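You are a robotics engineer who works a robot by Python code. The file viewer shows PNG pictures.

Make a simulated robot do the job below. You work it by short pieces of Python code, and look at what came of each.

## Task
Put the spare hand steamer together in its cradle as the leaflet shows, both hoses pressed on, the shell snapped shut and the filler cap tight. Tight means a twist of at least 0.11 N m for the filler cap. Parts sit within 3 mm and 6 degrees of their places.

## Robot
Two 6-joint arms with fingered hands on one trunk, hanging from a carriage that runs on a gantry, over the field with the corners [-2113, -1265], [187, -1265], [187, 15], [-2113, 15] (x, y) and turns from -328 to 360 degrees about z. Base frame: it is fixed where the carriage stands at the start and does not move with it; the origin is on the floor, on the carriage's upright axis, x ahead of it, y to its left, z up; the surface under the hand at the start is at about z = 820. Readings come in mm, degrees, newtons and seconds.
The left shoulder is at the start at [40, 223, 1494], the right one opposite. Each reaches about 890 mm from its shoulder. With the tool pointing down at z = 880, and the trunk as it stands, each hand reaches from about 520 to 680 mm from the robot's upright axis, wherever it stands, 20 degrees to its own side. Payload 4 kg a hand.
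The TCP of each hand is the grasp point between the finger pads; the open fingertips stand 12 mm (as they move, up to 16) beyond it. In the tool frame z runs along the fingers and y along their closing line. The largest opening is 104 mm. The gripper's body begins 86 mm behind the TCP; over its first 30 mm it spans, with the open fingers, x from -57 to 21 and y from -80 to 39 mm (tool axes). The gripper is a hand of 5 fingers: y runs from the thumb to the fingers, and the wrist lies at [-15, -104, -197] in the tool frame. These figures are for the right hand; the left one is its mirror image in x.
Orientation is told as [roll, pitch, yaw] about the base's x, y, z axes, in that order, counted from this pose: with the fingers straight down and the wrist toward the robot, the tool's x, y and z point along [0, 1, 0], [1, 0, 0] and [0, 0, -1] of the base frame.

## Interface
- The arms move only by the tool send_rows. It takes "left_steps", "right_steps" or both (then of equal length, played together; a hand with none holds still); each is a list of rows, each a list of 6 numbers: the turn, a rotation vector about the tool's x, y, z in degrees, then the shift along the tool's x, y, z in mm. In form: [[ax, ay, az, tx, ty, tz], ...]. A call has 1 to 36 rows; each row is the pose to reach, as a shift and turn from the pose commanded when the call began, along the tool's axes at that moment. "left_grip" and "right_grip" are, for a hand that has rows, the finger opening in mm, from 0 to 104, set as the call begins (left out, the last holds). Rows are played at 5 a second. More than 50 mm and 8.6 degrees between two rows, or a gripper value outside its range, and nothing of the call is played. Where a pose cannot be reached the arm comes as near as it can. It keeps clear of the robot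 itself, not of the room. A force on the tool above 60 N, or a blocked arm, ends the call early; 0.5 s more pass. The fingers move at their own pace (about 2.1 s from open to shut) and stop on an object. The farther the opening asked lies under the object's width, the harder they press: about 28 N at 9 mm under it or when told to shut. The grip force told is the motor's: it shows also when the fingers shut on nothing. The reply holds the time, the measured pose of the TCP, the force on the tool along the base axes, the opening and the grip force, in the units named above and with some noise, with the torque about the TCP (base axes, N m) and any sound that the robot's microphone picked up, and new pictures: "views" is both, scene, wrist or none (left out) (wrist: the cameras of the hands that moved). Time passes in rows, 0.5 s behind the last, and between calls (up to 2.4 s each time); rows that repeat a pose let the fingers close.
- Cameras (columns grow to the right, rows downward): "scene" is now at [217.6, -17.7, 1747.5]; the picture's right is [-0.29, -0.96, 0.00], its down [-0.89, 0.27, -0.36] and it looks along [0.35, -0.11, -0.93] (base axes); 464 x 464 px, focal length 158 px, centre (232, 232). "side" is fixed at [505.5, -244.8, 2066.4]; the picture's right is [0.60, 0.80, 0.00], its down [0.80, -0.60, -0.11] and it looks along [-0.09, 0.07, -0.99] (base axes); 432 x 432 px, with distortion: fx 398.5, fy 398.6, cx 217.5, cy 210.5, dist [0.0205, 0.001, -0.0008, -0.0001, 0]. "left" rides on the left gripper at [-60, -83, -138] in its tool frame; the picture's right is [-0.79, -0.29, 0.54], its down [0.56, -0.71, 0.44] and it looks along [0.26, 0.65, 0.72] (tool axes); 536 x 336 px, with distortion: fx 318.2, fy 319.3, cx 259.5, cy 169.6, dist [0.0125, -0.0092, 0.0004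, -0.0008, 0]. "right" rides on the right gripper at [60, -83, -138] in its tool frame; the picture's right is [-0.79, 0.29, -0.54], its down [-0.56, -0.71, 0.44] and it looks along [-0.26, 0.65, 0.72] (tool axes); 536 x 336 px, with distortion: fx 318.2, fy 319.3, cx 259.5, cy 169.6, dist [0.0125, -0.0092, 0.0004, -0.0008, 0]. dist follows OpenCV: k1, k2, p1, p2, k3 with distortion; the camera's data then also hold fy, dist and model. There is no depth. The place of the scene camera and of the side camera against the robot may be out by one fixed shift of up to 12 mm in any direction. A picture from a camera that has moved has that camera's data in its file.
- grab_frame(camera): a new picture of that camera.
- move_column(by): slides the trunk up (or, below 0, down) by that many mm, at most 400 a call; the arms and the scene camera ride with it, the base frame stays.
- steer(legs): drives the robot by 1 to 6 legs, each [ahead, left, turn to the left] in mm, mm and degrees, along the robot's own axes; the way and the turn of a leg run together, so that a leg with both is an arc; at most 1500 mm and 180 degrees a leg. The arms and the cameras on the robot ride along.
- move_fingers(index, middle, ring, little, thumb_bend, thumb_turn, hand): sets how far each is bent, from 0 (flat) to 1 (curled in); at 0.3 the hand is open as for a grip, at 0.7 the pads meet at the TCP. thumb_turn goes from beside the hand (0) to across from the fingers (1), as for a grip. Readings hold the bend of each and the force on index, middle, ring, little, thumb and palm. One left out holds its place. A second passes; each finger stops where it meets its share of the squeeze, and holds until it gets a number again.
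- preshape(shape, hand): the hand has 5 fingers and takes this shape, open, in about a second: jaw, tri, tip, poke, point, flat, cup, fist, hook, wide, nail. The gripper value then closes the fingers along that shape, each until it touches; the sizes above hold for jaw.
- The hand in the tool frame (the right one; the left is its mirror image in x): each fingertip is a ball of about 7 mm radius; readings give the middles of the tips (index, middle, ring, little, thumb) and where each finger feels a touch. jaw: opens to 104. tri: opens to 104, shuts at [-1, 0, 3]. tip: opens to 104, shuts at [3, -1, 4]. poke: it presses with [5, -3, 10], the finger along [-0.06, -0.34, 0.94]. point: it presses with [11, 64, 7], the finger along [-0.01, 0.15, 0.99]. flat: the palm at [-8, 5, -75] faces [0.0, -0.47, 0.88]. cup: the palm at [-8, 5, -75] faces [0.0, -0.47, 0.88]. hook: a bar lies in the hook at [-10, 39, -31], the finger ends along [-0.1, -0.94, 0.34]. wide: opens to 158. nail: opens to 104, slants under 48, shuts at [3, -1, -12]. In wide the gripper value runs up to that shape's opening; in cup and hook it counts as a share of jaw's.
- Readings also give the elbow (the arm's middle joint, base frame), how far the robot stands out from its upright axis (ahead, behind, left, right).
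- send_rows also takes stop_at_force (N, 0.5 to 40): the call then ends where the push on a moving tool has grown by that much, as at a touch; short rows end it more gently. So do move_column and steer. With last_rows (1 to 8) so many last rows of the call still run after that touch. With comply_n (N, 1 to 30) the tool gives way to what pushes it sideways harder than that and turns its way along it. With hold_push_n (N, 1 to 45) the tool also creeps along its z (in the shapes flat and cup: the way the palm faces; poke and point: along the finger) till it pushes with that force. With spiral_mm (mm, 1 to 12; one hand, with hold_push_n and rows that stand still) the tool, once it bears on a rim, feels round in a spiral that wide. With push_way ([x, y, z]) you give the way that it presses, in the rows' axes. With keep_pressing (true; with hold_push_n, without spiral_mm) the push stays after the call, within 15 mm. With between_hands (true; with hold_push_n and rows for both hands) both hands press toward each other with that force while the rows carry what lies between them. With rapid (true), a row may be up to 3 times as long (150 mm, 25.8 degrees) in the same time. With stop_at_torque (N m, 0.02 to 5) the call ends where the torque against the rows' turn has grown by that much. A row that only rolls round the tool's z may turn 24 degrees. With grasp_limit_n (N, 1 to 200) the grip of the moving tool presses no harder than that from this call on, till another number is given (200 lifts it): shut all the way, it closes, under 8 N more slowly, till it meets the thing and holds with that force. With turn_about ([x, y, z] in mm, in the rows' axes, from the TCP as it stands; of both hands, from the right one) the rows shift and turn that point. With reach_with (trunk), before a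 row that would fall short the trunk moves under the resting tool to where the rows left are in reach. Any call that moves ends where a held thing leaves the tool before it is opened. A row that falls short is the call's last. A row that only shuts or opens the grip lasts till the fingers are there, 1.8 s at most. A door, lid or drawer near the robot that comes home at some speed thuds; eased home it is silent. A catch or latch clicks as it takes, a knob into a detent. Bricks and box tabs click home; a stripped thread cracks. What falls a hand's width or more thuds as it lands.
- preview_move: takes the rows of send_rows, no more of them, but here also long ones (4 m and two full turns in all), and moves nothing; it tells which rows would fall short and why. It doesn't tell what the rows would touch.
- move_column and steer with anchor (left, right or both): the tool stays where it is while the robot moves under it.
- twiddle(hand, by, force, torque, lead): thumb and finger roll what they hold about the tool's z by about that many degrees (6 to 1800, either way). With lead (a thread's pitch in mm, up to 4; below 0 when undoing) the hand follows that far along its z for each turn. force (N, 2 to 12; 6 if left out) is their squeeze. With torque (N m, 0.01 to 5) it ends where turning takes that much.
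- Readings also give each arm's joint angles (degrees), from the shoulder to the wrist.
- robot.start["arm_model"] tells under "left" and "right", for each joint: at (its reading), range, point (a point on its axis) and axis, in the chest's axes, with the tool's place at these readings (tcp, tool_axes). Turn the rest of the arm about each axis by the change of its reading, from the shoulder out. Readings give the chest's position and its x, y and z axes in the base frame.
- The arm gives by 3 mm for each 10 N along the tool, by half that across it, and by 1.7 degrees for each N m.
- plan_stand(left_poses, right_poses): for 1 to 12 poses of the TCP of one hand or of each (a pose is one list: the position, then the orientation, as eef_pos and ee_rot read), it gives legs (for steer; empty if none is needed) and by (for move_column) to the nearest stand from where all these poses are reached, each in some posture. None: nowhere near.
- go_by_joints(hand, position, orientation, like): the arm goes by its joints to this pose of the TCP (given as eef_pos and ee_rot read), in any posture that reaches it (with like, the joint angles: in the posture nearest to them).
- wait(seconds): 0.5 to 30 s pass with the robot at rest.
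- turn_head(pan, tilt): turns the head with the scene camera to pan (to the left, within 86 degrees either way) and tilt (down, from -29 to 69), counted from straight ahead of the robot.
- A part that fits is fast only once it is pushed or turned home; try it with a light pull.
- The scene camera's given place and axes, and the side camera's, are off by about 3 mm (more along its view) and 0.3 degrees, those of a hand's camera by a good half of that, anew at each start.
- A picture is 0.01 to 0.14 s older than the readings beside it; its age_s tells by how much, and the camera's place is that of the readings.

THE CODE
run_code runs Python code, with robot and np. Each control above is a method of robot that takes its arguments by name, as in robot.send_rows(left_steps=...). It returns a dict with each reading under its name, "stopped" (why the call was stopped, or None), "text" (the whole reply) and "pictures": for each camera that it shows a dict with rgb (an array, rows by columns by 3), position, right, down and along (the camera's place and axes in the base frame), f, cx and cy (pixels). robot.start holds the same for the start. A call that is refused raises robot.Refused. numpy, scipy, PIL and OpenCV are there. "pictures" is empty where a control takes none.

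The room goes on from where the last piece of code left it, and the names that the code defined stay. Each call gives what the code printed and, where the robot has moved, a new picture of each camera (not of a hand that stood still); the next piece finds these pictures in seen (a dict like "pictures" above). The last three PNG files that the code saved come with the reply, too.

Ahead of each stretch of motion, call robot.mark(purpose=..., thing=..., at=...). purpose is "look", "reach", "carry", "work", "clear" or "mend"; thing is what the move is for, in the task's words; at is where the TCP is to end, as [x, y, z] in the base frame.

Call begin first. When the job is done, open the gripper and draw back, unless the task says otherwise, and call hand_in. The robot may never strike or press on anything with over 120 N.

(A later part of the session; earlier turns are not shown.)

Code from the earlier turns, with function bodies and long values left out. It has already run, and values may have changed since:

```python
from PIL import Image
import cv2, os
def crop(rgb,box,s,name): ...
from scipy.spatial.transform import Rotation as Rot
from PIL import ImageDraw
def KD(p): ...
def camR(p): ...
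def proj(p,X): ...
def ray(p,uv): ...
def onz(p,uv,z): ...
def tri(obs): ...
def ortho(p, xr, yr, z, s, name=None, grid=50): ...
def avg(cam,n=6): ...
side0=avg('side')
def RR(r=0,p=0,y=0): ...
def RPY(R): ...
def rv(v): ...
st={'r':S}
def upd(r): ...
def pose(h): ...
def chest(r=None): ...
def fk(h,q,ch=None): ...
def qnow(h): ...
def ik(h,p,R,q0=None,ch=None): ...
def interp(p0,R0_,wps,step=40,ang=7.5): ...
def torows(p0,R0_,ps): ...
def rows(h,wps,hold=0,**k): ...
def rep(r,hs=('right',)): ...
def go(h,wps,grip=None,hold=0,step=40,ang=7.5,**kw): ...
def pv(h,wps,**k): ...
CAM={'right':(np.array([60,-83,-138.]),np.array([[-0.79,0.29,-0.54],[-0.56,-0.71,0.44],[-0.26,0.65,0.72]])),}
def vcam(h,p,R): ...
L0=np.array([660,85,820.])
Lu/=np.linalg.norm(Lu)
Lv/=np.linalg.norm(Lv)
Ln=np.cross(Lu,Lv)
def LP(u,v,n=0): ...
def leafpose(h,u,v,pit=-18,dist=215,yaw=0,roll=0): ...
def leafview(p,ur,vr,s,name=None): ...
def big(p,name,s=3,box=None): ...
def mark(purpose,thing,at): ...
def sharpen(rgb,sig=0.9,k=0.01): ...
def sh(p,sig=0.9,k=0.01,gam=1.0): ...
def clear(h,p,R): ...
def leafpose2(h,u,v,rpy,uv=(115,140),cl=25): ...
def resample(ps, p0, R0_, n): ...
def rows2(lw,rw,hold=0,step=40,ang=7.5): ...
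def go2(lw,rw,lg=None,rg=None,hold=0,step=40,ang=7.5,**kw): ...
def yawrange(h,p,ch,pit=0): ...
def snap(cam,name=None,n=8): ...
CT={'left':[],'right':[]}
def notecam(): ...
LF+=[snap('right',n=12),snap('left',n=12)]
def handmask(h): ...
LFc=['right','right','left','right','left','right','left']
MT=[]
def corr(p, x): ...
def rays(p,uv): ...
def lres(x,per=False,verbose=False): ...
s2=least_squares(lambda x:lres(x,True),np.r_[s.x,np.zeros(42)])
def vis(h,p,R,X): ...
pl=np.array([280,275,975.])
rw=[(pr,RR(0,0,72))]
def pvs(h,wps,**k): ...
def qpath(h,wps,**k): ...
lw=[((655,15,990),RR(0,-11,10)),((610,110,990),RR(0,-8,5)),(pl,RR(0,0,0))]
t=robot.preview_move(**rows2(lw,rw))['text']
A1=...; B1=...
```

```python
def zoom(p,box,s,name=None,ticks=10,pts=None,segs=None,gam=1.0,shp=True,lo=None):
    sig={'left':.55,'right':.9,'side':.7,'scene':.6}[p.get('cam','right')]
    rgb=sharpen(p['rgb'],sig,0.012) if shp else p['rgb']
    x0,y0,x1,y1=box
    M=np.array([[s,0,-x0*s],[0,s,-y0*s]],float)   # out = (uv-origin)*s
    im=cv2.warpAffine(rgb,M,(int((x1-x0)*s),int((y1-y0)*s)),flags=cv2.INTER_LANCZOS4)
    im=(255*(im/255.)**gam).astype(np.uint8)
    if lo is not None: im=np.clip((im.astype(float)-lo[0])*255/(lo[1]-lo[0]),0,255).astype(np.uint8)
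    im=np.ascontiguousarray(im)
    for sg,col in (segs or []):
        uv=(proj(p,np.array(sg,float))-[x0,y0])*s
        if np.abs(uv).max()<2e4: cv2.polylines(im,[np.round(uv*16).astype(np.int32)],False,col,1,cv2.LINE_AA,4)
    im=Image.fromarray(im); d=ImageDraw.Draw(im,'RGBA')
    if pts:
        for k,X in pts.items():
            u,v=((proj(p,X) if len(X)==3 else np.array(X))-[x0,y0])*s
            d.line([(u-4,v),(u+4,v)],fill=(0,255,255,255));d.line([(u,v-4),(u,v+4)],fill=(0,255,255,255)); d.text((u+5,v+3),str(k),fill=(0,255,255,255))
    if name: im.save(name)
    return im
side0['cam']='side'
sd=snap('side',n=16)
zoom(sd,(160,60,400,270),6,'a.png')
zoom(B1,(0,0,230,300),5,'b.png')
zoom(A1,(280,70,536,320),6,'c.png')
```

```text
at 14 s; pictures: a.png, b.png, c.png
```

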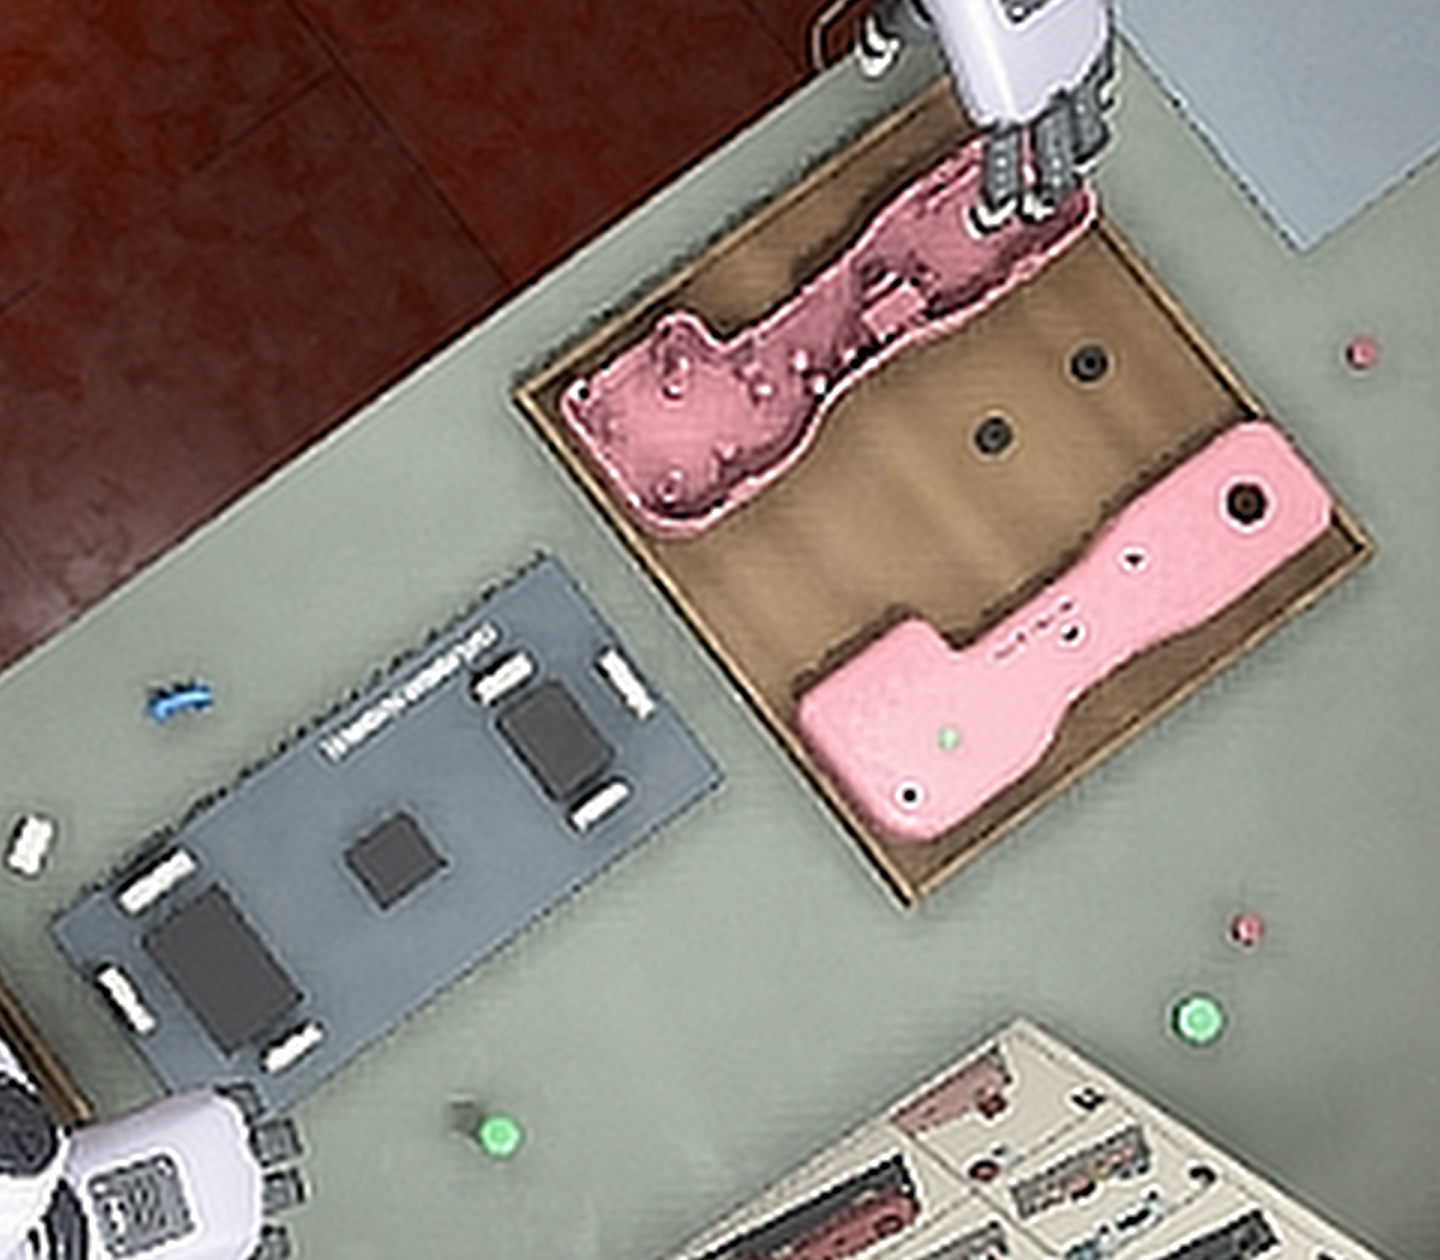

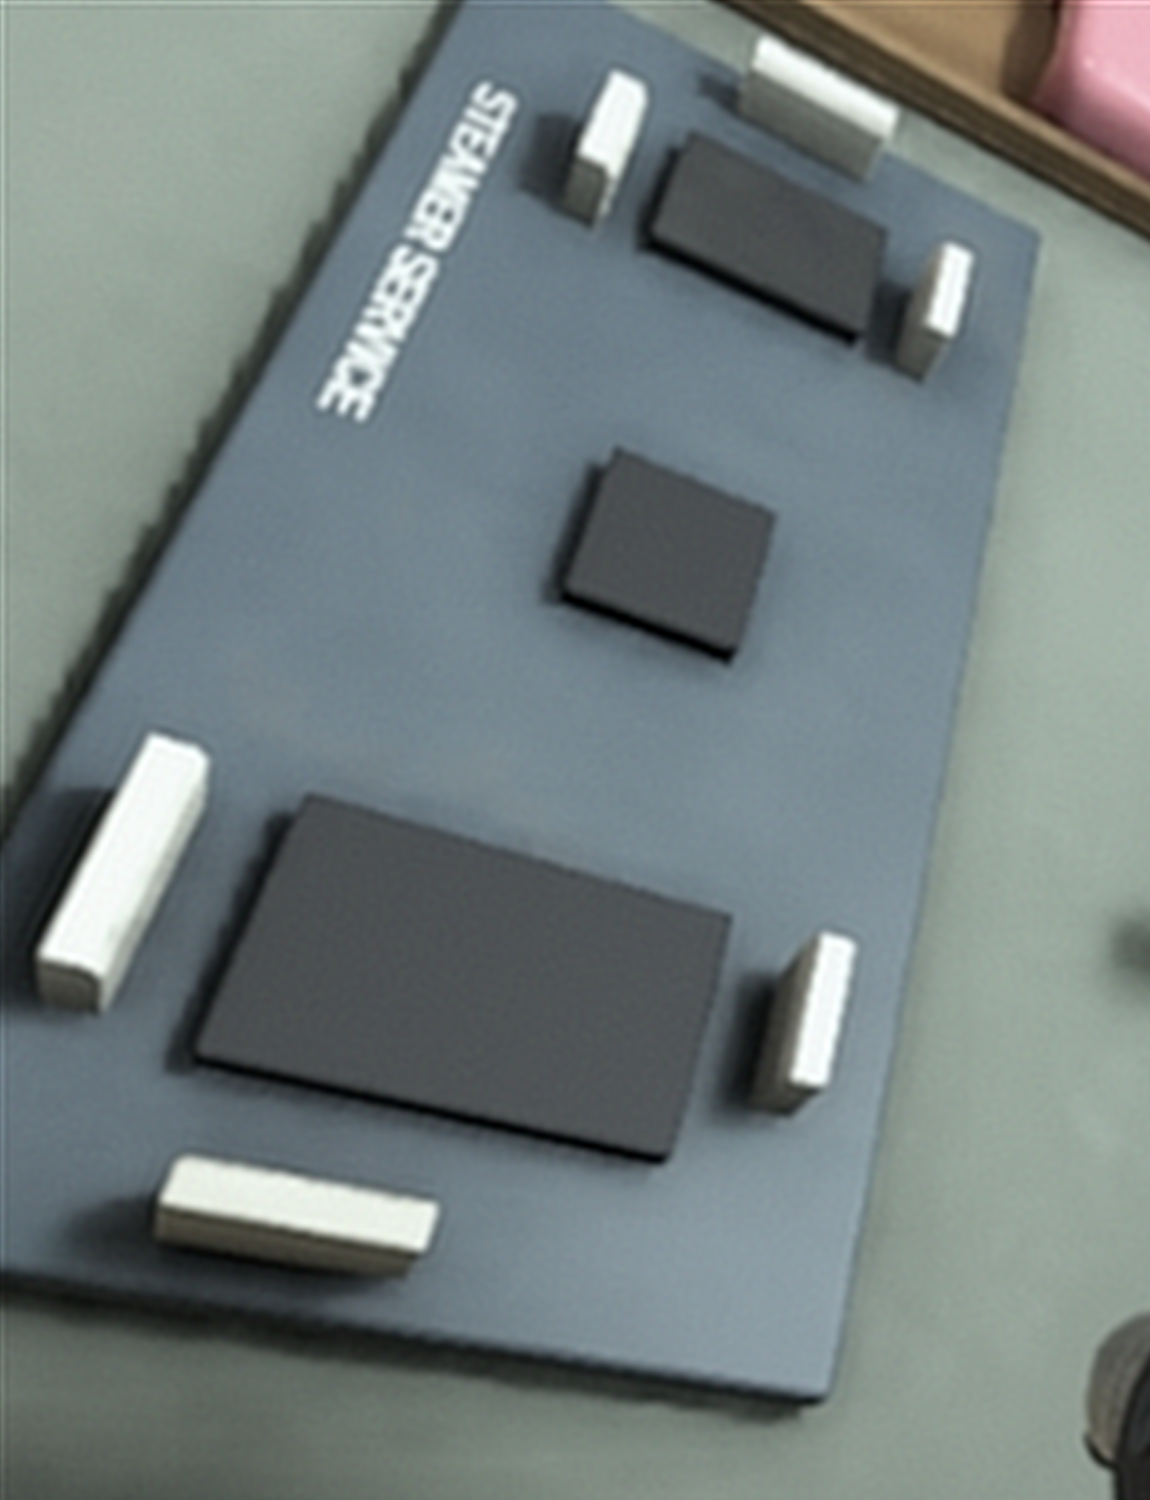

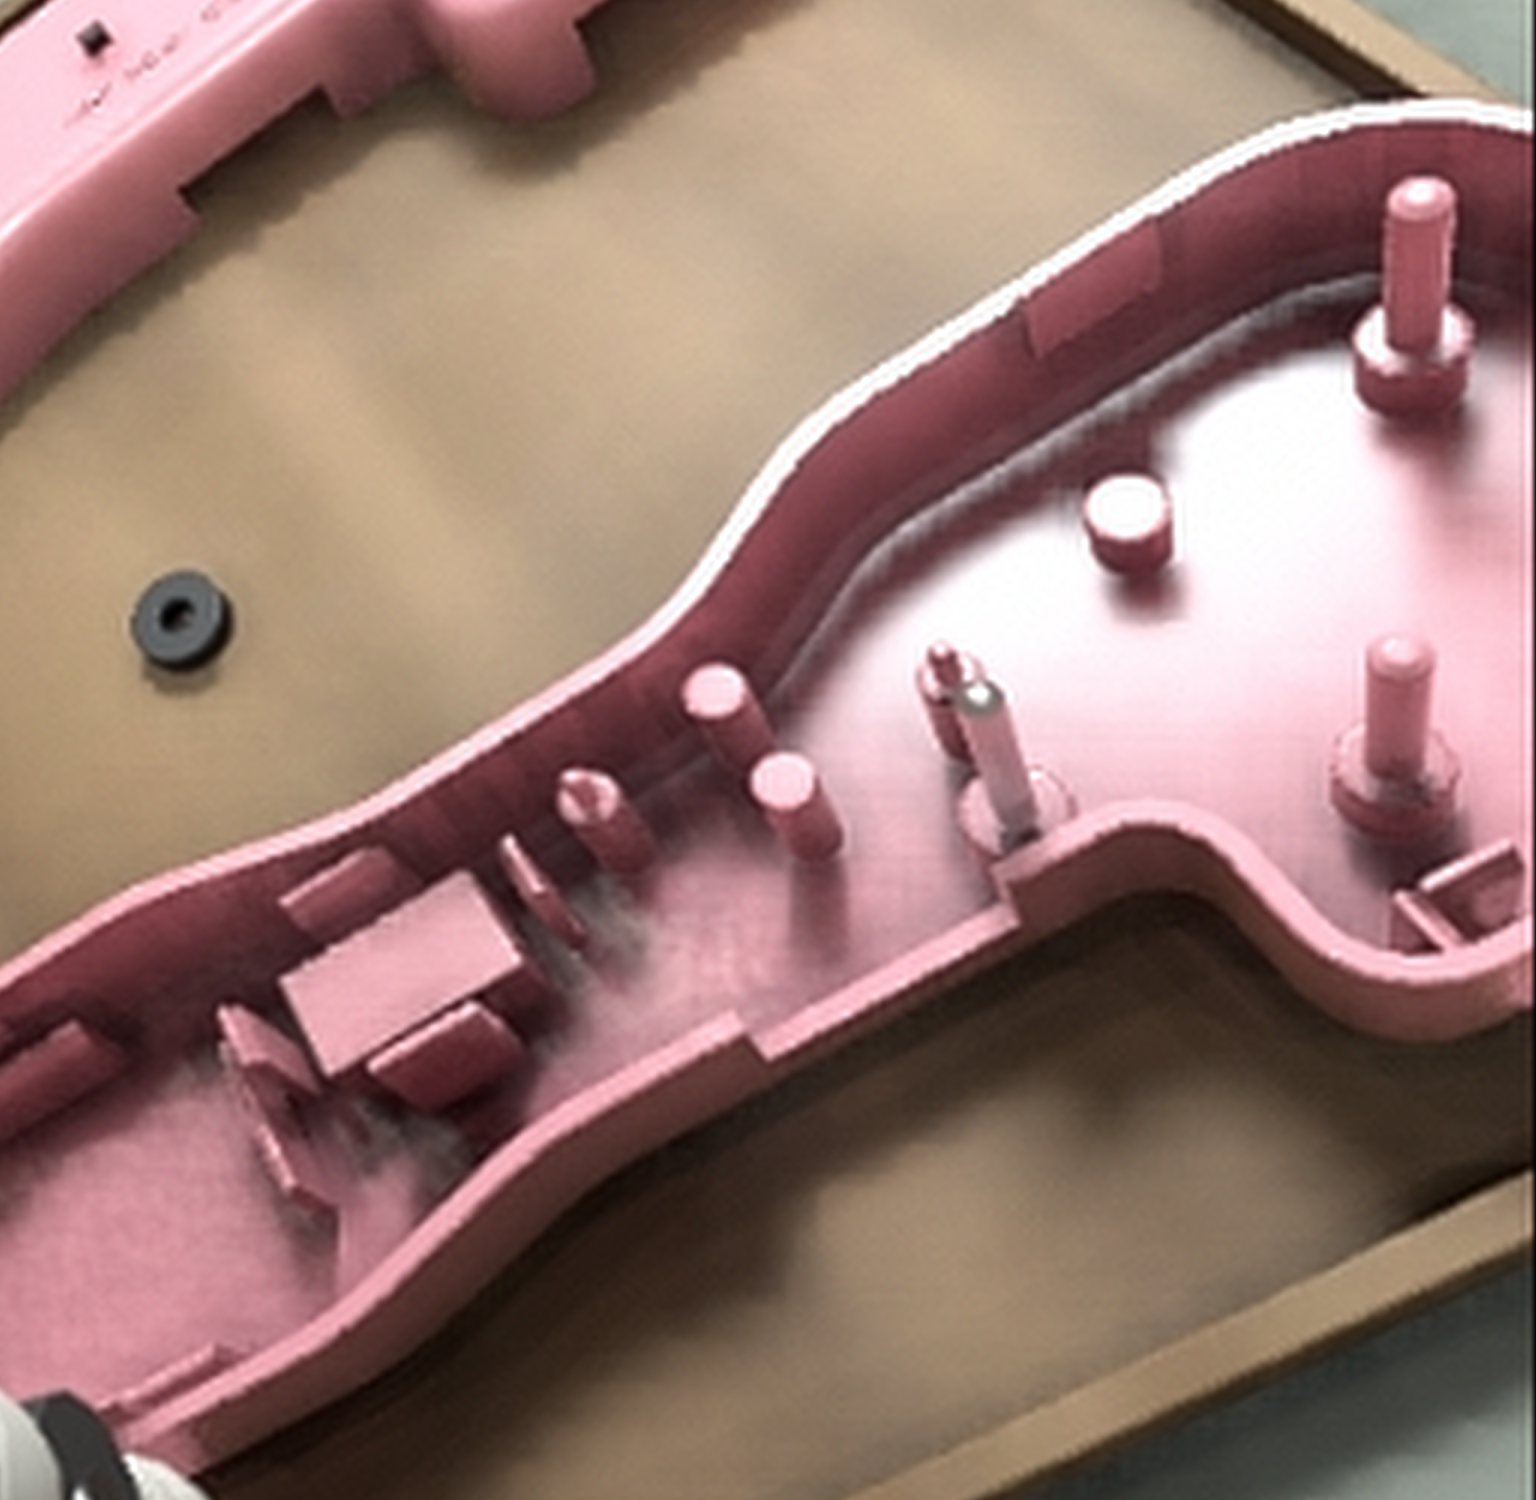

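```python
from scipy.sparse import lil_matrix
for q,h in zip(LF,LFc): q['cam']=h
PICS=[]
def pid(p):
    if 'id' not in p or p['id']>=len(PICS) or PICS[p['id']] is not p: p['id']=len(PICS); PICS.append(p)
    return p['id']
OBS={}   # (pic id, point name) -> (uv, sigma)
def ob(p,org,s,d,sig=0.4):
    for k,v in d.items(): OBS[(pid(p),k)]=(np.array(org,float)+np.array(v,float)/s,sig)
MNT={c:np.zeros(6) for c in ['left','right','side','scene']}; PN={}; PT={}
CONS=[]  # functions of PT-like dict -> residuals (with list of names)
def cc(p):
    x=MNT[p['cam']]+(PN.get(p.get('id'),0) if p.get('id') is not None and PICS[p['id']] is p else 0)
    return corr(p,x)
MSIG={'left':[1.8]*3+[.18]*3,'right':[1.8]*3+[.18]*3,'side':[8,8,10,.3,.3,.3],'scene':[8,8,10,.3,.3,.3]}
PSIG=np.array([.5]*3+[.07]*3)
def bundle(verbose=True):
    cnt={}
    for (i,k) in OBS: cnt.setdefault(k,[]).append(i)
    names=[k for k in cnt if len(cnt[k])>=2]
    for k in names:
        if k not in PT: PT[k]=tri([(cc(PICS[i]),OBS[(i,k)][0]) for i in cnt[k]])[0]
    ni={k:j for j,k in enumerate(names)}; cams=list(MNT); ids=sorted({i for k in names for i in cnt[k]})
    o1=6*len(cams); o2=o1+6*len(ids)
    x0=np.r_[np.concatenate([MNT[c] for c in cams]),np.concatenate([PN.get(i,np.zeros(6)) for i in ids]),np.concatenate([PT[k] for k in names])]
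    per=[]
    for i in ids:
        ks=[k for k in names if (i,k) in OBS]
        per.append((np.array([ni[k] for k in ks]),np.array([OBS[(i,k)][0] for k in ks]),np.array([OBS[(i,k)][1] for k in ks])[:,None],ks))
    cons=[(ks,fn) for ks,fn in CONS if all(k in ni for k in ks)]
    def f(x):
        X=x[o2:].reshape(-1,3); out=[]
        for a,i in enumerate(ids):
            p=PICS[i]; c=cams.index(p['cam']); q=corr(p,x[6*c:6*c+6]+x[o1+6*a:o1+6*a+6])
            out.append(((proj(q,X[per[a][0]])-per[a][1])/per[a][2]).ravel())
        for c,n in enumerate(cams): out.append(x[6*c:6*c+6]/MSIG[n])
        for a,i in enumerate(ids): out.append(x[o1+6*a:o1+6*a+6]/(PSIG if PICS[i]['cam']!='side' else PSIG*.02))
        for ks,fn in cons: out.append(np.atleast_1d(fn(X[[ni[k] for k in ks]])))
        return np.concatenate(out)
    r0=f(x0); J=lil_matrix((len(r0),len(x0)),dtype=int); r=0
    for a,i in enumerate(ids):
        c=cams.index(PICS[i]['cam'])
        for j in per[a][0]:
            J[r:r+2,6*c:6*c+6]=1;J[r:r+2,o1+6*a:o1+6*a+6]=1;J[r:r+2,o2+3*j:o2+3*j+3]=1;r+=2
    for j in range(o2): J[r,j]=1;r+=1
    for ks,fn in cons:
        m=len(np.atleast_1d(fn(np.array([PT[k] for k in ks]))))
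        for k in ks: J[r:r+m,o2+3*ni[k]:o2+3*ni[k]+3]=1
        r+=m
    from scipy.optimize._numdiff import approx_derivative,group_columns
    from scipy.sparse.linalg import spsolve
    from scipy.sparse import diags
    J=J.tocsc(); grp=group_columns(J); x=x0
    for it in range(8):
        rr=f(x); Jx=approx_derivative(f,x,method='2-point',abs_step=1e-4,sparsity=(J,grp),f0=rr)
        w=1/np.maximum(1,np.abs(rr)/2.5); Hs=(Jx.T@diags(w)@Jx).tocsc()
        dx=spsolve(Hs+diags(np.full(len(x),1e-7)).tocsc(),-(Jx.T@(w*rr))); x=x+dx
        if np.abs(dx).max()<2e-3: break
    for c,n in enumerate(cams): MNT[n]=x[6*c:6*c+6]
    for a,i in enumerate(ids): PN[i]=x[o1+6*a:o1+6*a+6]
    for k in names: PT[k]=x[o2+3*ni[k]:o2+3*ni[k]+3]
    sdv=np.sqrt(np.diag(np.linalg.inv(Hs.toarray()+1e-7*np.eye(len(x)))))
    global PSD; PSD={k:sdv[o2+3*ni[k]:o2+3*ni[k]+3] for k in names}
    if verbose:
        for c,n in enumerate(cams[:3]): print(n,MNT[n],'+-',sdv[6*c:6*c+6])
        for a,i in enumerate(ids):
            e=(proj(cc(PICS[i]),np.array([PT[k] for k in per[a][3]]))-per[a][1])
            bad=[(k,np.round(v,1).tolist()) for k,v,s in zip(per[a][3],e,per[a][2]) if np.abs(v).max()>2.8*s]
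            if bad or np.abs(PN[i]/PSIG).max()>2.2: print(' pic',i,PICS[i]['cam'],PN[i],bad[:8])
def show(*ks):
    for k in PT:
        if any(k.startswith(a) for a in ks): print(k,PT[k].round(1),PSD.get(k,np.zeros(3)).round(1))
rng=np.random.default_rng(0)
def addmatches(tag,pa,pb,a,b,n=10,sig=.3):
    idx=[int(rng.integers(len(a)))]
    while len(idx)<min(n,len(a)): idx.append(int(np.argmax(np.min(np.linalg.norm(a[:,None]-a[idx][None],axis=2),1))))
    for m in idx:
        OBS[(pid(pa),f'L{tag}_{m}')]=(a[m],sig);OBS[(pid(pb),f'L{tag}_{m}')]=(b[m],sig)
for i,j,a,b in MT: addmatches(f'{i}{j}',LF[i],LF[j],a,b)
# leaflet plane as fitted
x=s2.x; n=Ln+Lu*x[1]/100+Lv*x[2]/100; n/=np.linalg.norm(n); o=LP(200,150,x[0]); L0=L0-((L0-o)@n)*n; Ln=n; Lu=Lu-n*(Lu@n);Lu/=np.linalg.norm(Lu);Lv=np.cross(Ln,Lu)
def lfeat(q,blur):
    im=np.array(leafview(q,(-20,440),(0,310),2)); mk=dict(q); m=handmask(q['cam']) if q['cam']!='side' else np.full((432,432),255,np.uint8)
    mk['rgb']=cv2.erode(np.dstack([m]*3),np.ones((9,9),np.uint8),borderValue=0)
    return cv2.GaussianBlur(cv2.cvtColor(im,cv2.COLOR_RGB2GRAY),(0,0),blur),(np.array(leafview(mk,(-20,440),(0,310),2))[...,0]>250)
def ncc_match(qa,qb,ba,bb,w=24,sr=30):
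    ga,ma=lfeat(cc(qa),ba);gb,mb=lfeat(cc(qb),bb); A=[];B=[]
    m=cv2.erode((ma&mb).astype(np.uint8),np.ones((2*w+1,2*w+1),np.uint8),borderValue=0)
    cs=cv2.goodFeaturesToTrack(ga,40,0.05,30,mask=m,blockSize=11)
    if cs is None: return np.zeros((0,2)),np.zeros((0,2))
    for u,v in cs[:,0].astype(int):
        if min(u,v)<w+sr or u+w+sr>=ga.shape[1] or v+w+sr>=ga.shape[0]: continue
        rr=cv2.matchTemplate(gb[v-w-sr:v+w+sr+1,u-w-sr:u+w+sr+1],ga[v-w:v+w+1,u-w:u+w+1],cv2.TM_CCOEFF_NORMED)
        j,i=np.unravel_index(rr.argmax(),rr.shape)
        if rr.max()<0.85 or min(i,j)==0 or max(i,j)==2*sr: continue
        du=i-sr+.5*(rr[j,i-1]-rr[j,i+1])/(rr[j,i-1]-2*rr[j,i]+rr[j,i+1]);dv=j-sr+.5*(rr[j-1,i]-rr[j+1,i])/(rr[j-1,i]-2*rr[j,i]+rr[j+1,i])
        A.append(proj(cc(qa),LP(-20+(u+.5)/2,310-(v+.5)/2)));B.append(proj(cc(qb),LP(-20+(u+du+.5)/2,310-(v+dv+.5)/2)))
    return np.array(A),np.array(B)
bundle()
for tag,qa,qb,ba,bb in [('b2',LF[2],B1,2.5,1),('b4',LF[4],B1,2.5,1),('s0',LF[0],side0,3.5,1),('s2',LF[2],side0,3.5,1),('s6',LF[6],side0,3.5,1),('s4',LF[4],side0,3.5,1)]:
    a,b=ncc_match(qa,qb,ba,bb); print(tag,len(a))
    if len(a)>2: addmatches(tag,qa,qb,a,b,8,.3)
ob(side0,(160,60),6,dict(lens=(948,739),uh1=(909,795),uh2=(1133,558),ush=(1071,634),ring1=(993,436),ring2=(1089,363),plug1=(1247,928),gbtn=(1198,1019),
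   pm1=(345,858),pm2=(408,813),pm3=(448,864),pm4=(385,909),ph1=(141,940),ph2=(216,885),ph3=(304,998),ph4=(230,1055),pt1=(495,717),pt2=(552,676),pt3=(617,759),pt4=(560,801),cr3=(723,778),
   s_post1=(820,386),s_post2=(800,362),s_pin1=(683,365),s_pin2=(674,484),s_bos=(729,452)),0.4)
ob(B1,(0,0),5,dict(pm1=(561,588),pm2=(617,447),pm3=(777,514),pm4=(735,650),ph1=(193,1053),ph2=(308,794),ph3=(733,916),ph4=(669,1152),pt1=(648,235),pt2=(692,131),pt3=(888,231),pt4=(859,330),cr3=(1044,231)),0.4)
ob(B1,(-.33,-.33),3,dict(lens=(758,37),uh1=(771,89),plug1=(950,142),gbtn=(977,207)),0.5)
ob(A1,(-.33,-.33),3,dict(lens=(1064,84),uh1=(1128,17),plug1=(814,78),gbtn=(879,8),uh2=(797,331),ush=(888,230),ring1=(930,519),ring2=(787,615)),0.5)
ob(A1,(280,70),6,dict(s_post1=(715,690),s_post2=(785,780),s_pin1=(1400,660),s_pin2=(1422,198),s_bos=(1127,507)),0.4)
bundle(); show('lens','u','ring','plug','gb','pm','ph','pt','cr','s_')
```

```text
left [-0.04  0.86  1.29  0.02 -0.   -0.08] +- [1.1  1.21 1.18 0.15 0.14 0.12]
right [ 0.8  -1.25 -0.63 -0.16 -0.03 -0.18] +- [1.22 1.09 1.08 0.14 0.13 0.12]
side [0. 0. 0. 0. 0. 0.] +- [ 8.   8.  10.   0.3  0.3  0.3]
b2 4
b4 2
s0 21
s2 15
s6 27
s4 27
left [ 0.4   0.25  1.31 -0.    0.03 -0.04] +- [0.96 0.99 0.95 0.13 0.11 0.09]
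right [ 1.02 -1.15 -0.29 -0.17  0.04 -0.14] +- [1.01 0.93 0.89 0.11 0.09 0.1 ]
side [ 1.53 -3.23  1.96  0.06  0.01 -0.06] +- [3.68 3.47 2.43 0.16 0.18 0.09]
lens [513.6 136.  861. ] [1.  1.2 1.8]
uh1 [524.8 102.8 858.5] [1.  1.2 1.8]
uh2 [496.3 270.9 859.4] [1.5 1.3 2.1]
ush [508.2 219.3 862.1] [1.5 1.2 2. ]
ring1 [400.6 264.5 833.4] [1.5 1.3 2.4]
ring2 [399.9 328.8 834.5] [1.5 1.5 2.5]
plug1 [683.1 205.9 833.4] [1.3 1.4 2. ]
gbtn [704.8 157.8 829.2] [1.3 1.4 2. ]
pm1 [ 373.9 -144.8  838.1] [0.9 1.7 3.1]
pm2 [ 374.7 -104.7  838.8] [0.9 1.8 2.8]
pm3 [ 409.9 -104.3  838.2] [0.9 1.7 2.8]
pm4 [ 409.1 -144.5  838.5] [0.8 1.7 3. ]
ph1 [ 347.  -254.9  836.1] [1.1 1.5 5.1]
ph2 [ 347.6 -207.   840.5] [1.  1.7 3.9]
ph3 [ 422.  -205.9  839.5] [0.8 1.5 3.5]
ph4 [ 422.  -253.6  835.7] [0.9 1.3 4.2]
pt1 [365.2 -38.4 837.2] [1.  1.9 2.5]
pt2 [366.1  -2.2 841.3] [1.  1.9 2.4]
pt3 [417.6  -1.  840.4] [0.9 1.9 2.4]
pt4 [417.2 -37.6 838.2] [0.9 1.8 2.5]
cr3 [460.   37.6 834.9] [1.  1.9 2.3]
s_post1 [326.4 201.2 850.4] [1.2 1.1 2.5]
s_post2 [310.2 201.2 850.4] [1.2 1.1 2.6]
s_pin1 [278.7 145.2 869.8] [1.  1.2 2.4]
s_pin2 [325.4 104.6 866.1] [1.  1.3 2.1]
s_bos [323.8 144.7 839.3] [1.1 1.2 2.4]
at 14 s; pictures: none, as the robot has not moved
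```

```python
def orth(p,xr,yr,z,s,name=None,grid=10,gam=1.0):
    sig={'left':.55,'right':.9,'side':.7,'scene':.6}[p['cam']]
    return ortho(sh(cc(p),sig,0.012,gam),xr,yr,z,s,name,grid)
orth(A1,(240,370),(90,350),850,6,'a.png'); orth(B1,(305,475),(-300,50),835,4.5,'b.png'); orth(side0,(230,370),(70,400),850,4.5,'c.png')
```

```text
at 14 s; pictures: a.png, b.png, c.png
```

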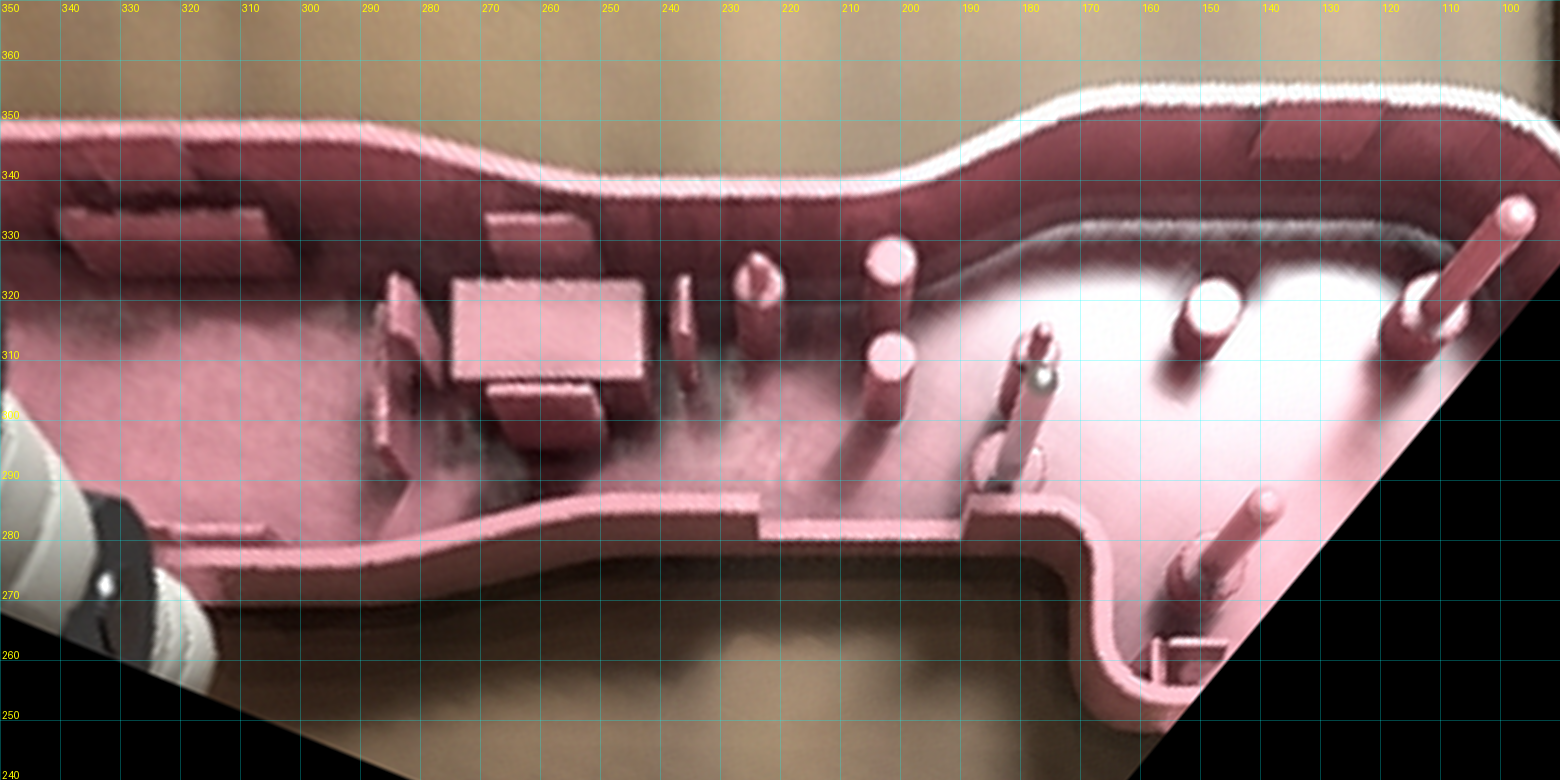

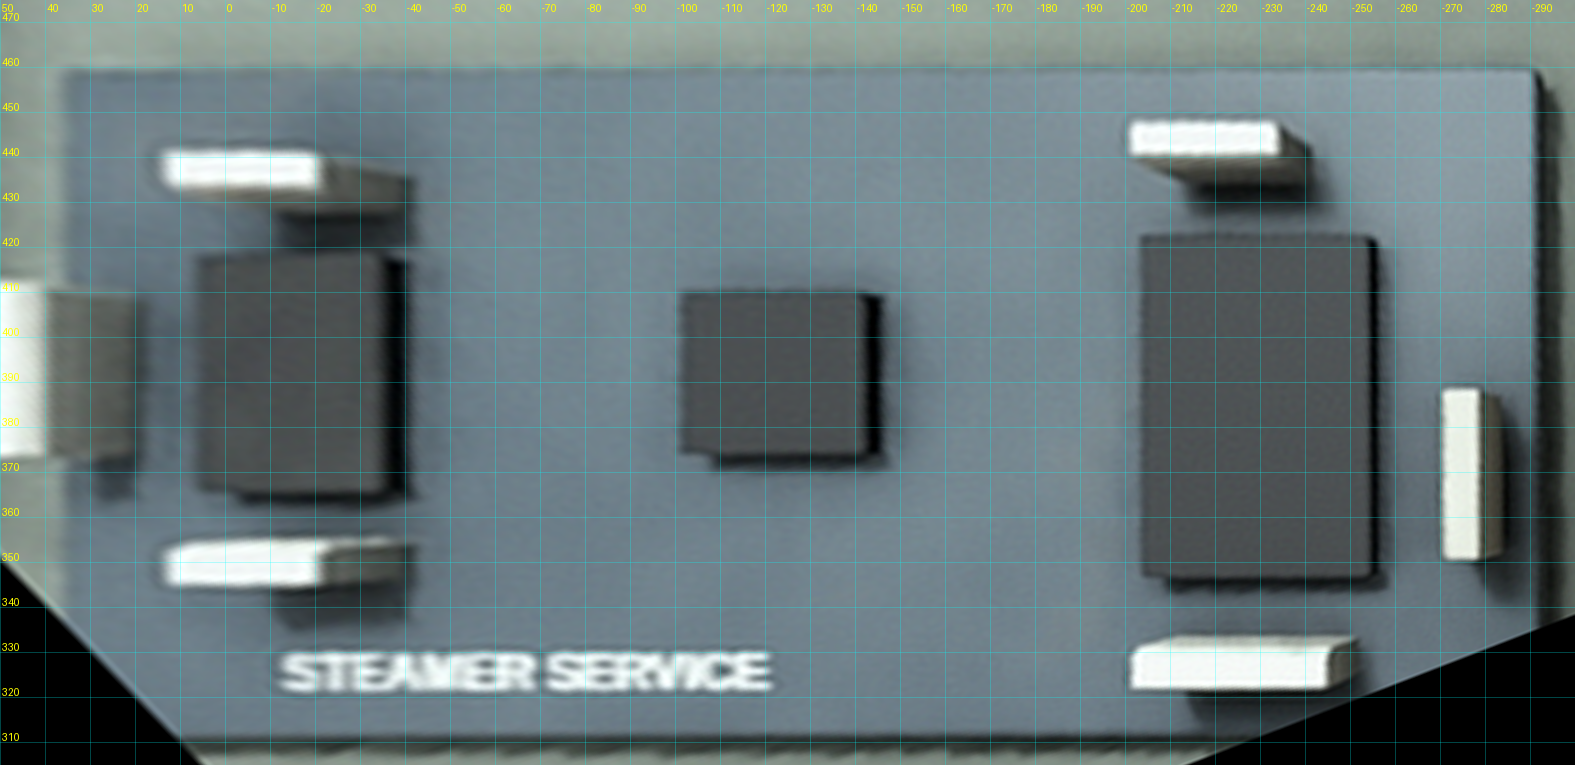

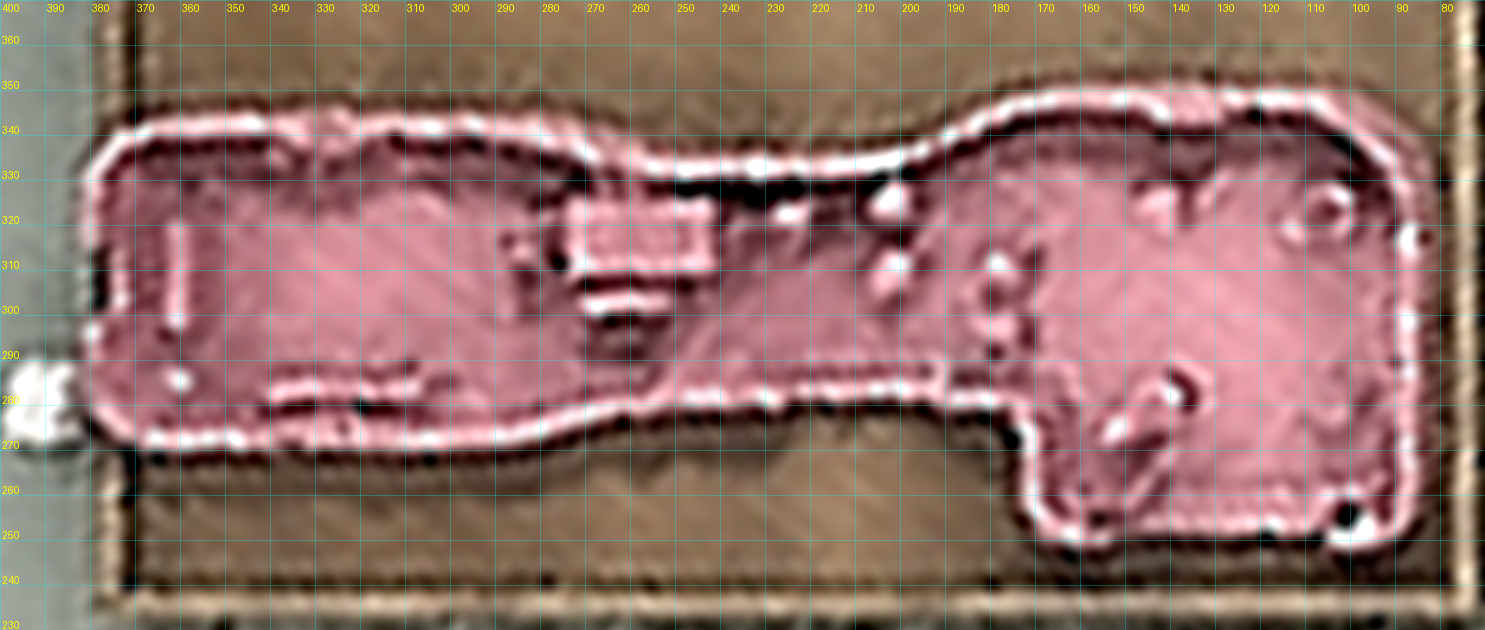

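```python
def campose(h,c=None):
    c=c or robot.grab_frame(camera=h)['pictures'][h]
    M=camR(c); U,_,Vt=np.linalg.svd(M); R=(U@Vt).T@CAM[h][1]
    return c['position']-R@CAM[h][0],R
def updCAM():
    for h,sx in [('left',-1),('right',1)]:
        U,_,Vt=np.linalg.svd(np.mean([c[1] for c in CT[h]],0)); CAM[h]=(np.array([60.*sx,-83.,-138.4]),U@Vt)
def pose(h):
    r=st['r']; p,R=np.array(r[h+'_eef_pos'],float),RR(*r[h+'_ee_rot'])
    key=(h,r['time_s'])
    if st.get(h+'key')!=key:
        p2,R2=campose(h); st[h+'key']=key
        st[h+'pose']=((p+p2)/2,Rot.from_matrix([R,R2]).mean().as_matrix())
    return st[h+'pose'][0].copy(),st[h+'pose'][1].copy()
def notecam():
    for h in ['left','right']:
        c=robot.grab_frame(camera=h)['pictures'][h]; r=st['r']; p,R=np.array(r[h+'_eef_pos'],float),RR(*r[h+'_ee_rot'])
        CT[h].append((R.T@(c['position']-p),camR(c)@R))
updCAM()
for h in CT: print(h,np.mean([c[0] for c in CT[h]],0),np.std([c[0] for c in CT[h]],0))
mark('reach','lower shell',[308.7,237,851])
r=go('left',[((307,240,893),RR(0,0,0))],step=30); notecam()
A2=snap('left'); zoom(A2,(200,0,536,336),4.5,'a.png'); print(pose('left'))
```

```text
left [ -60.45  -84.69 -138.75] [0.25 0.65 0.76]
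right [  60.15  -82.93 -139.47] [0.1  1.11 0.38]
left t 15.0 p [306.0, 241.2, 891.9] rot [0.1, -0.2, -0.1] F [0.2, -0.7, 0.5] T [-0.01, 0.04, 0.0] open 81.3 gf 0.1 ff [0.0, 0.0, 0.1, 0.1, 0.0, 0.0]
  | left joints allow a turn about the tool's z of: [150.0, -170.0]
(array([305.02, 240.4 , 892.02]), array([[ 0.,  1.,  0.],
       [ 1., -0.,  0.],
       [ 0.,  0., -1.]]))
at 15 s; pictures: scene, left, side, a.png
```

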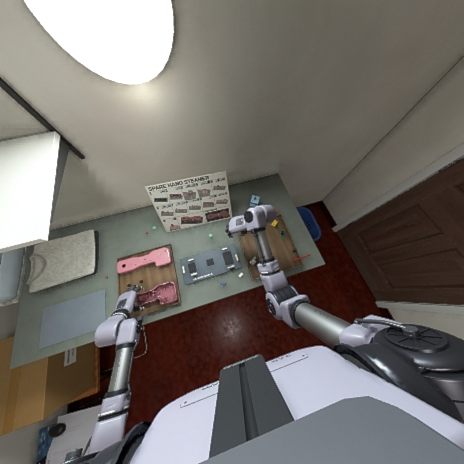

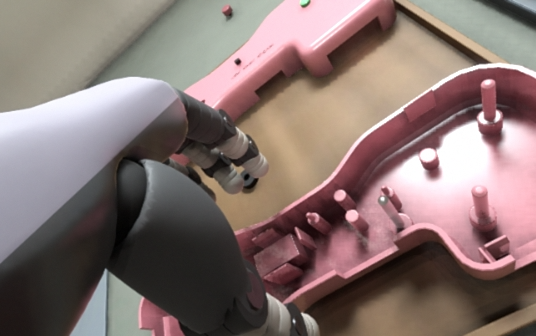

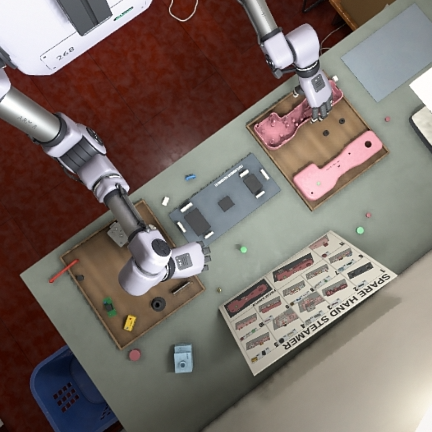

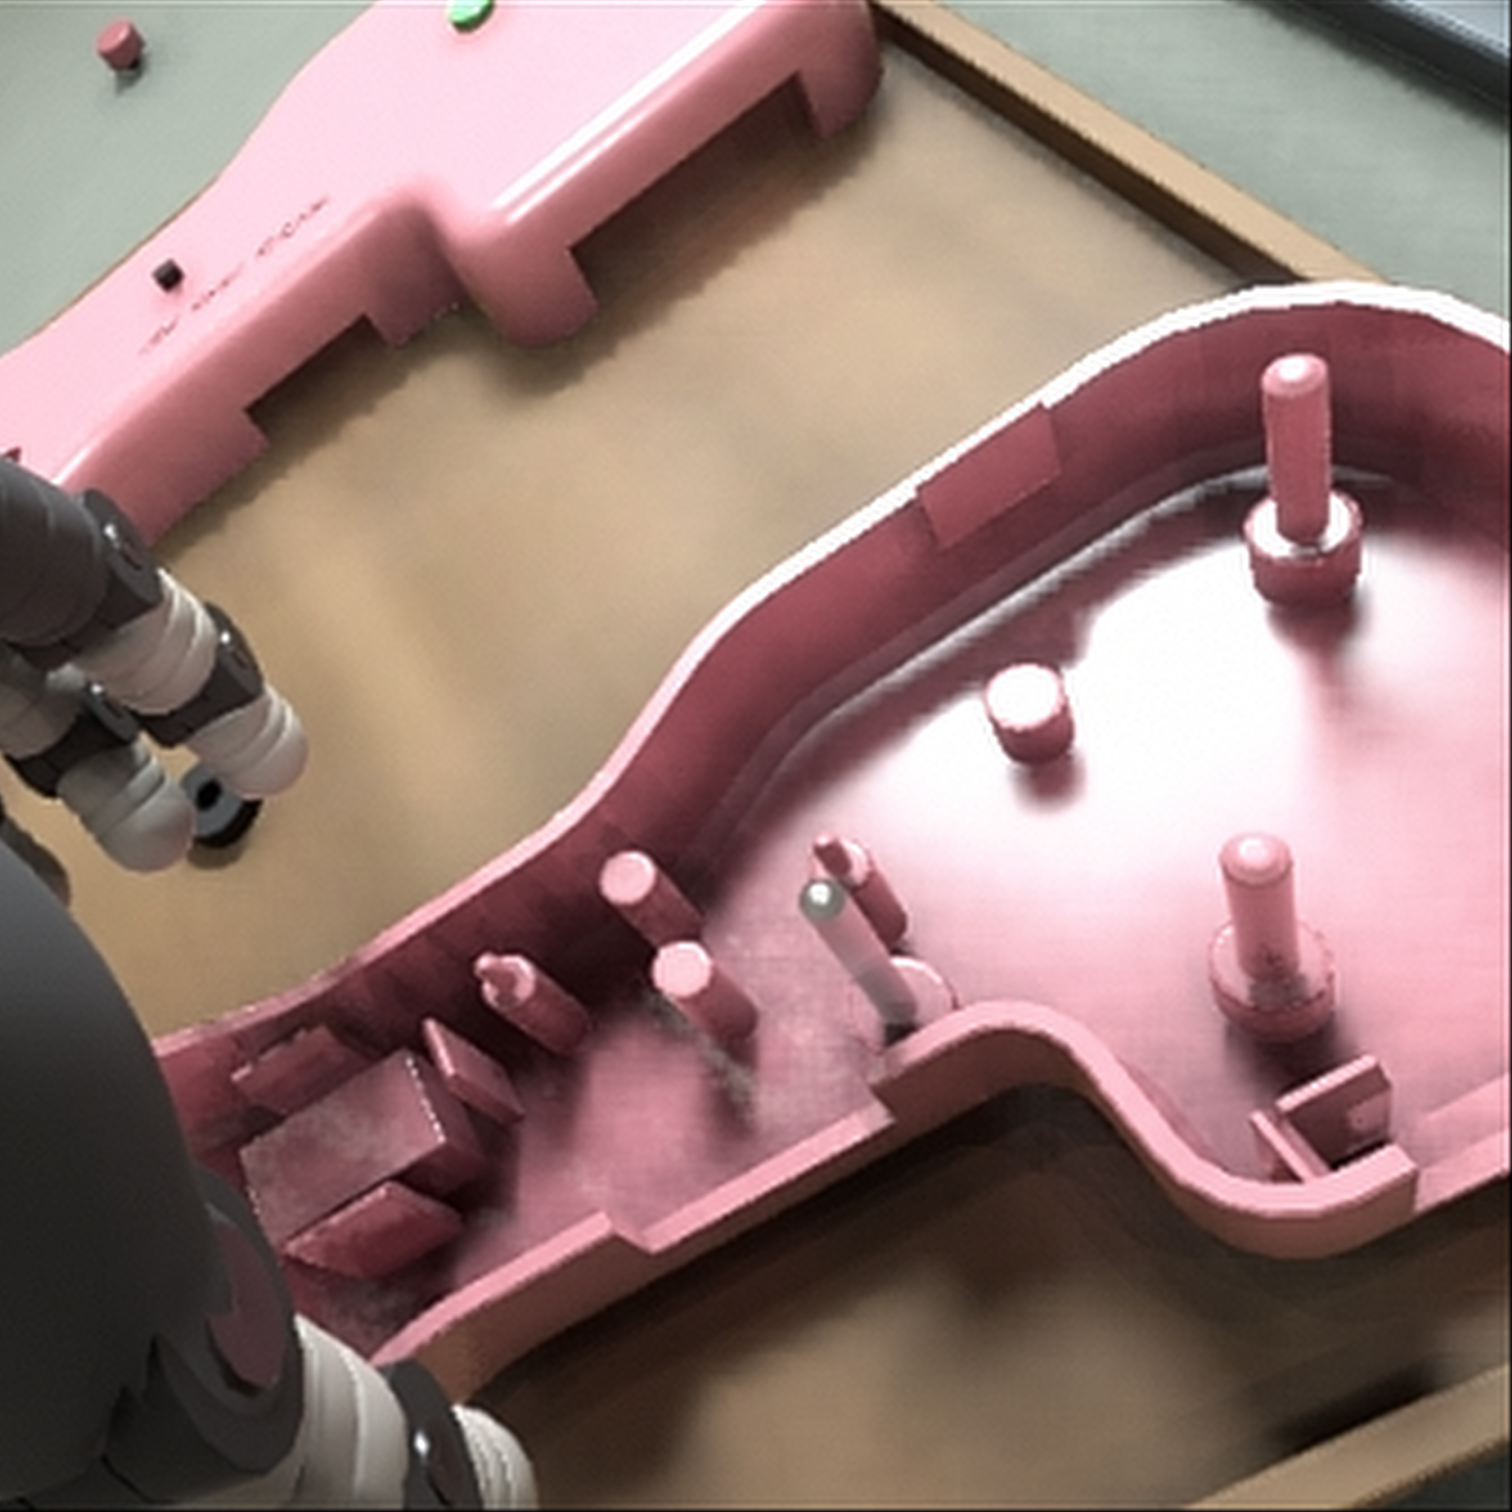

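```python
ob(A2,(200,0),4.5,dict(s_post1=(628,878),s_post2=(681,966),s_pin1=(1257,859),s_pin2=(1296,377),s_bos=(1027,692),s_piv=(821,899),s_n1=(606,1212),s_n2=(617,1235),s_n3=(652,1254),s_n4=(893,1122),s_pp1=(410,1051),s_pp2=(438,1147),s_pp4=(241,1149),ush=(168,274),plug1=(118,38),lens=(470,10)),0.4)
ob(A1,(280,70),6,dict(s_piv=(981,697),s_n1=(737,1011),s_n2=(747,1032),s_n3=(767,1060),s_n4=(1020,921),s_pp1=(467,871),s_pp2=(520,963),s_pp3=(328,1076),s_pp4=(281,981)),0.4)
ob(side0,(160,60),6,dict(s_pp1=(876,338),s_pp2=(860,313),s_pp3=(909,281),s_pp4=(926,305)),0.5)
bundle(); show('s_')
r=go('left',[((308.7,237,851),RR(0,0,0))],step=20)
mark('work','lower shell',[308.7,237,851])
r=upd(robot.send_rows(left_steps=[[0]*6],left_grip=46)); rep(r,('left',)); print(r['left_fingertips'])
A3=snap('left'); zoom(A3,(200,0,536,336),4.5,'a.png')
```

```text
left [ 0.42  0.51  1.18  0.    0.03 -0.07] +- [0.94 0.97 0.94 0.12 0.11 0.09]
right [ 1.   -1.05 -0.34 -0.18  0.03 -0.16] +- [0.99 0.92 0.88 0.11 0.09 0.1 ]
side [ 1.47 -4.19  2.52  0.01  0.01 -0.08] +- [3.6  3.36 2.28 0.16 0.17 0.08]
s_post1 [326.1 201.  850. ] [1.1 0.9 2.1]
s_post2 [309.9 200.9 850.8] [1.  0.9 2.1]
s_pin1 [278.6 144.6 869.2] [0.9 1.1 2.2]
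s_pin2 [325.2 104.5 866. ] [1.  1.1 1.9]
s_bos [323.8 144.  838.7] [1.  1.  2.1]
s_piv [292.4 181.  882.8] [1.2 0.9 2.4]
s_n1 [283.2 222.5 860.2] [1.  1.  2.3]
s_n2 [281.  223.  858.3] [1.  1.  2.3]
s_n3 [281.2 223.2 845.6] [1.  1.  2.5]
s_n4 [280.4 189.2 848. ] [1.1 0.9 2.8]
s_pp1 [324.6 243.  844.2] [1.1 1.  2.2]
s_pp2 [307.2 243.2 848.1] [1.1 1.  2.2]
s_pp4 [325.4 275.  844.2] [1.1 1.1 2.2]
s_pp3 [308.9 275.4 844.2] [1.4 1.2 3.3]
left t 16.1 p [309.4, 234.7, 852.4] rot [-0.3, 0.1, -0.1] F [-0.8, 0.6, -0.4] T [-0.02, 0.02, -0.02] open 81.3 gf 0.0 ff [0.0, 0.0, 0.0, 0.0, 0.0, 0.0]
  | left joints allow a turn about the tool's z of: [160.0, -180.0]
left t 17.6 p [309.1, 234.8, 852.4] rot [-0.3, 0.0, -0.1] F [0.0, -0.4, -0.8] T [0.02, -0.03, -0.01] open 46.3 gf 10.6 ff [10.5, 5.8, 2.6, 1.2, 18.6, 0.0]
  | left joints allow a turn about the tool's z of: [160.0, -180.0]
[[-7.4, 30.4, 4.0], [10.1, 31.6, 4.0], [29.2, 34.0, -0.5], [49.7, 27.8, -12.0], [0.0, -32.8, 3.8]]
at 18 s; pictures: scene, left, side, a.png
```

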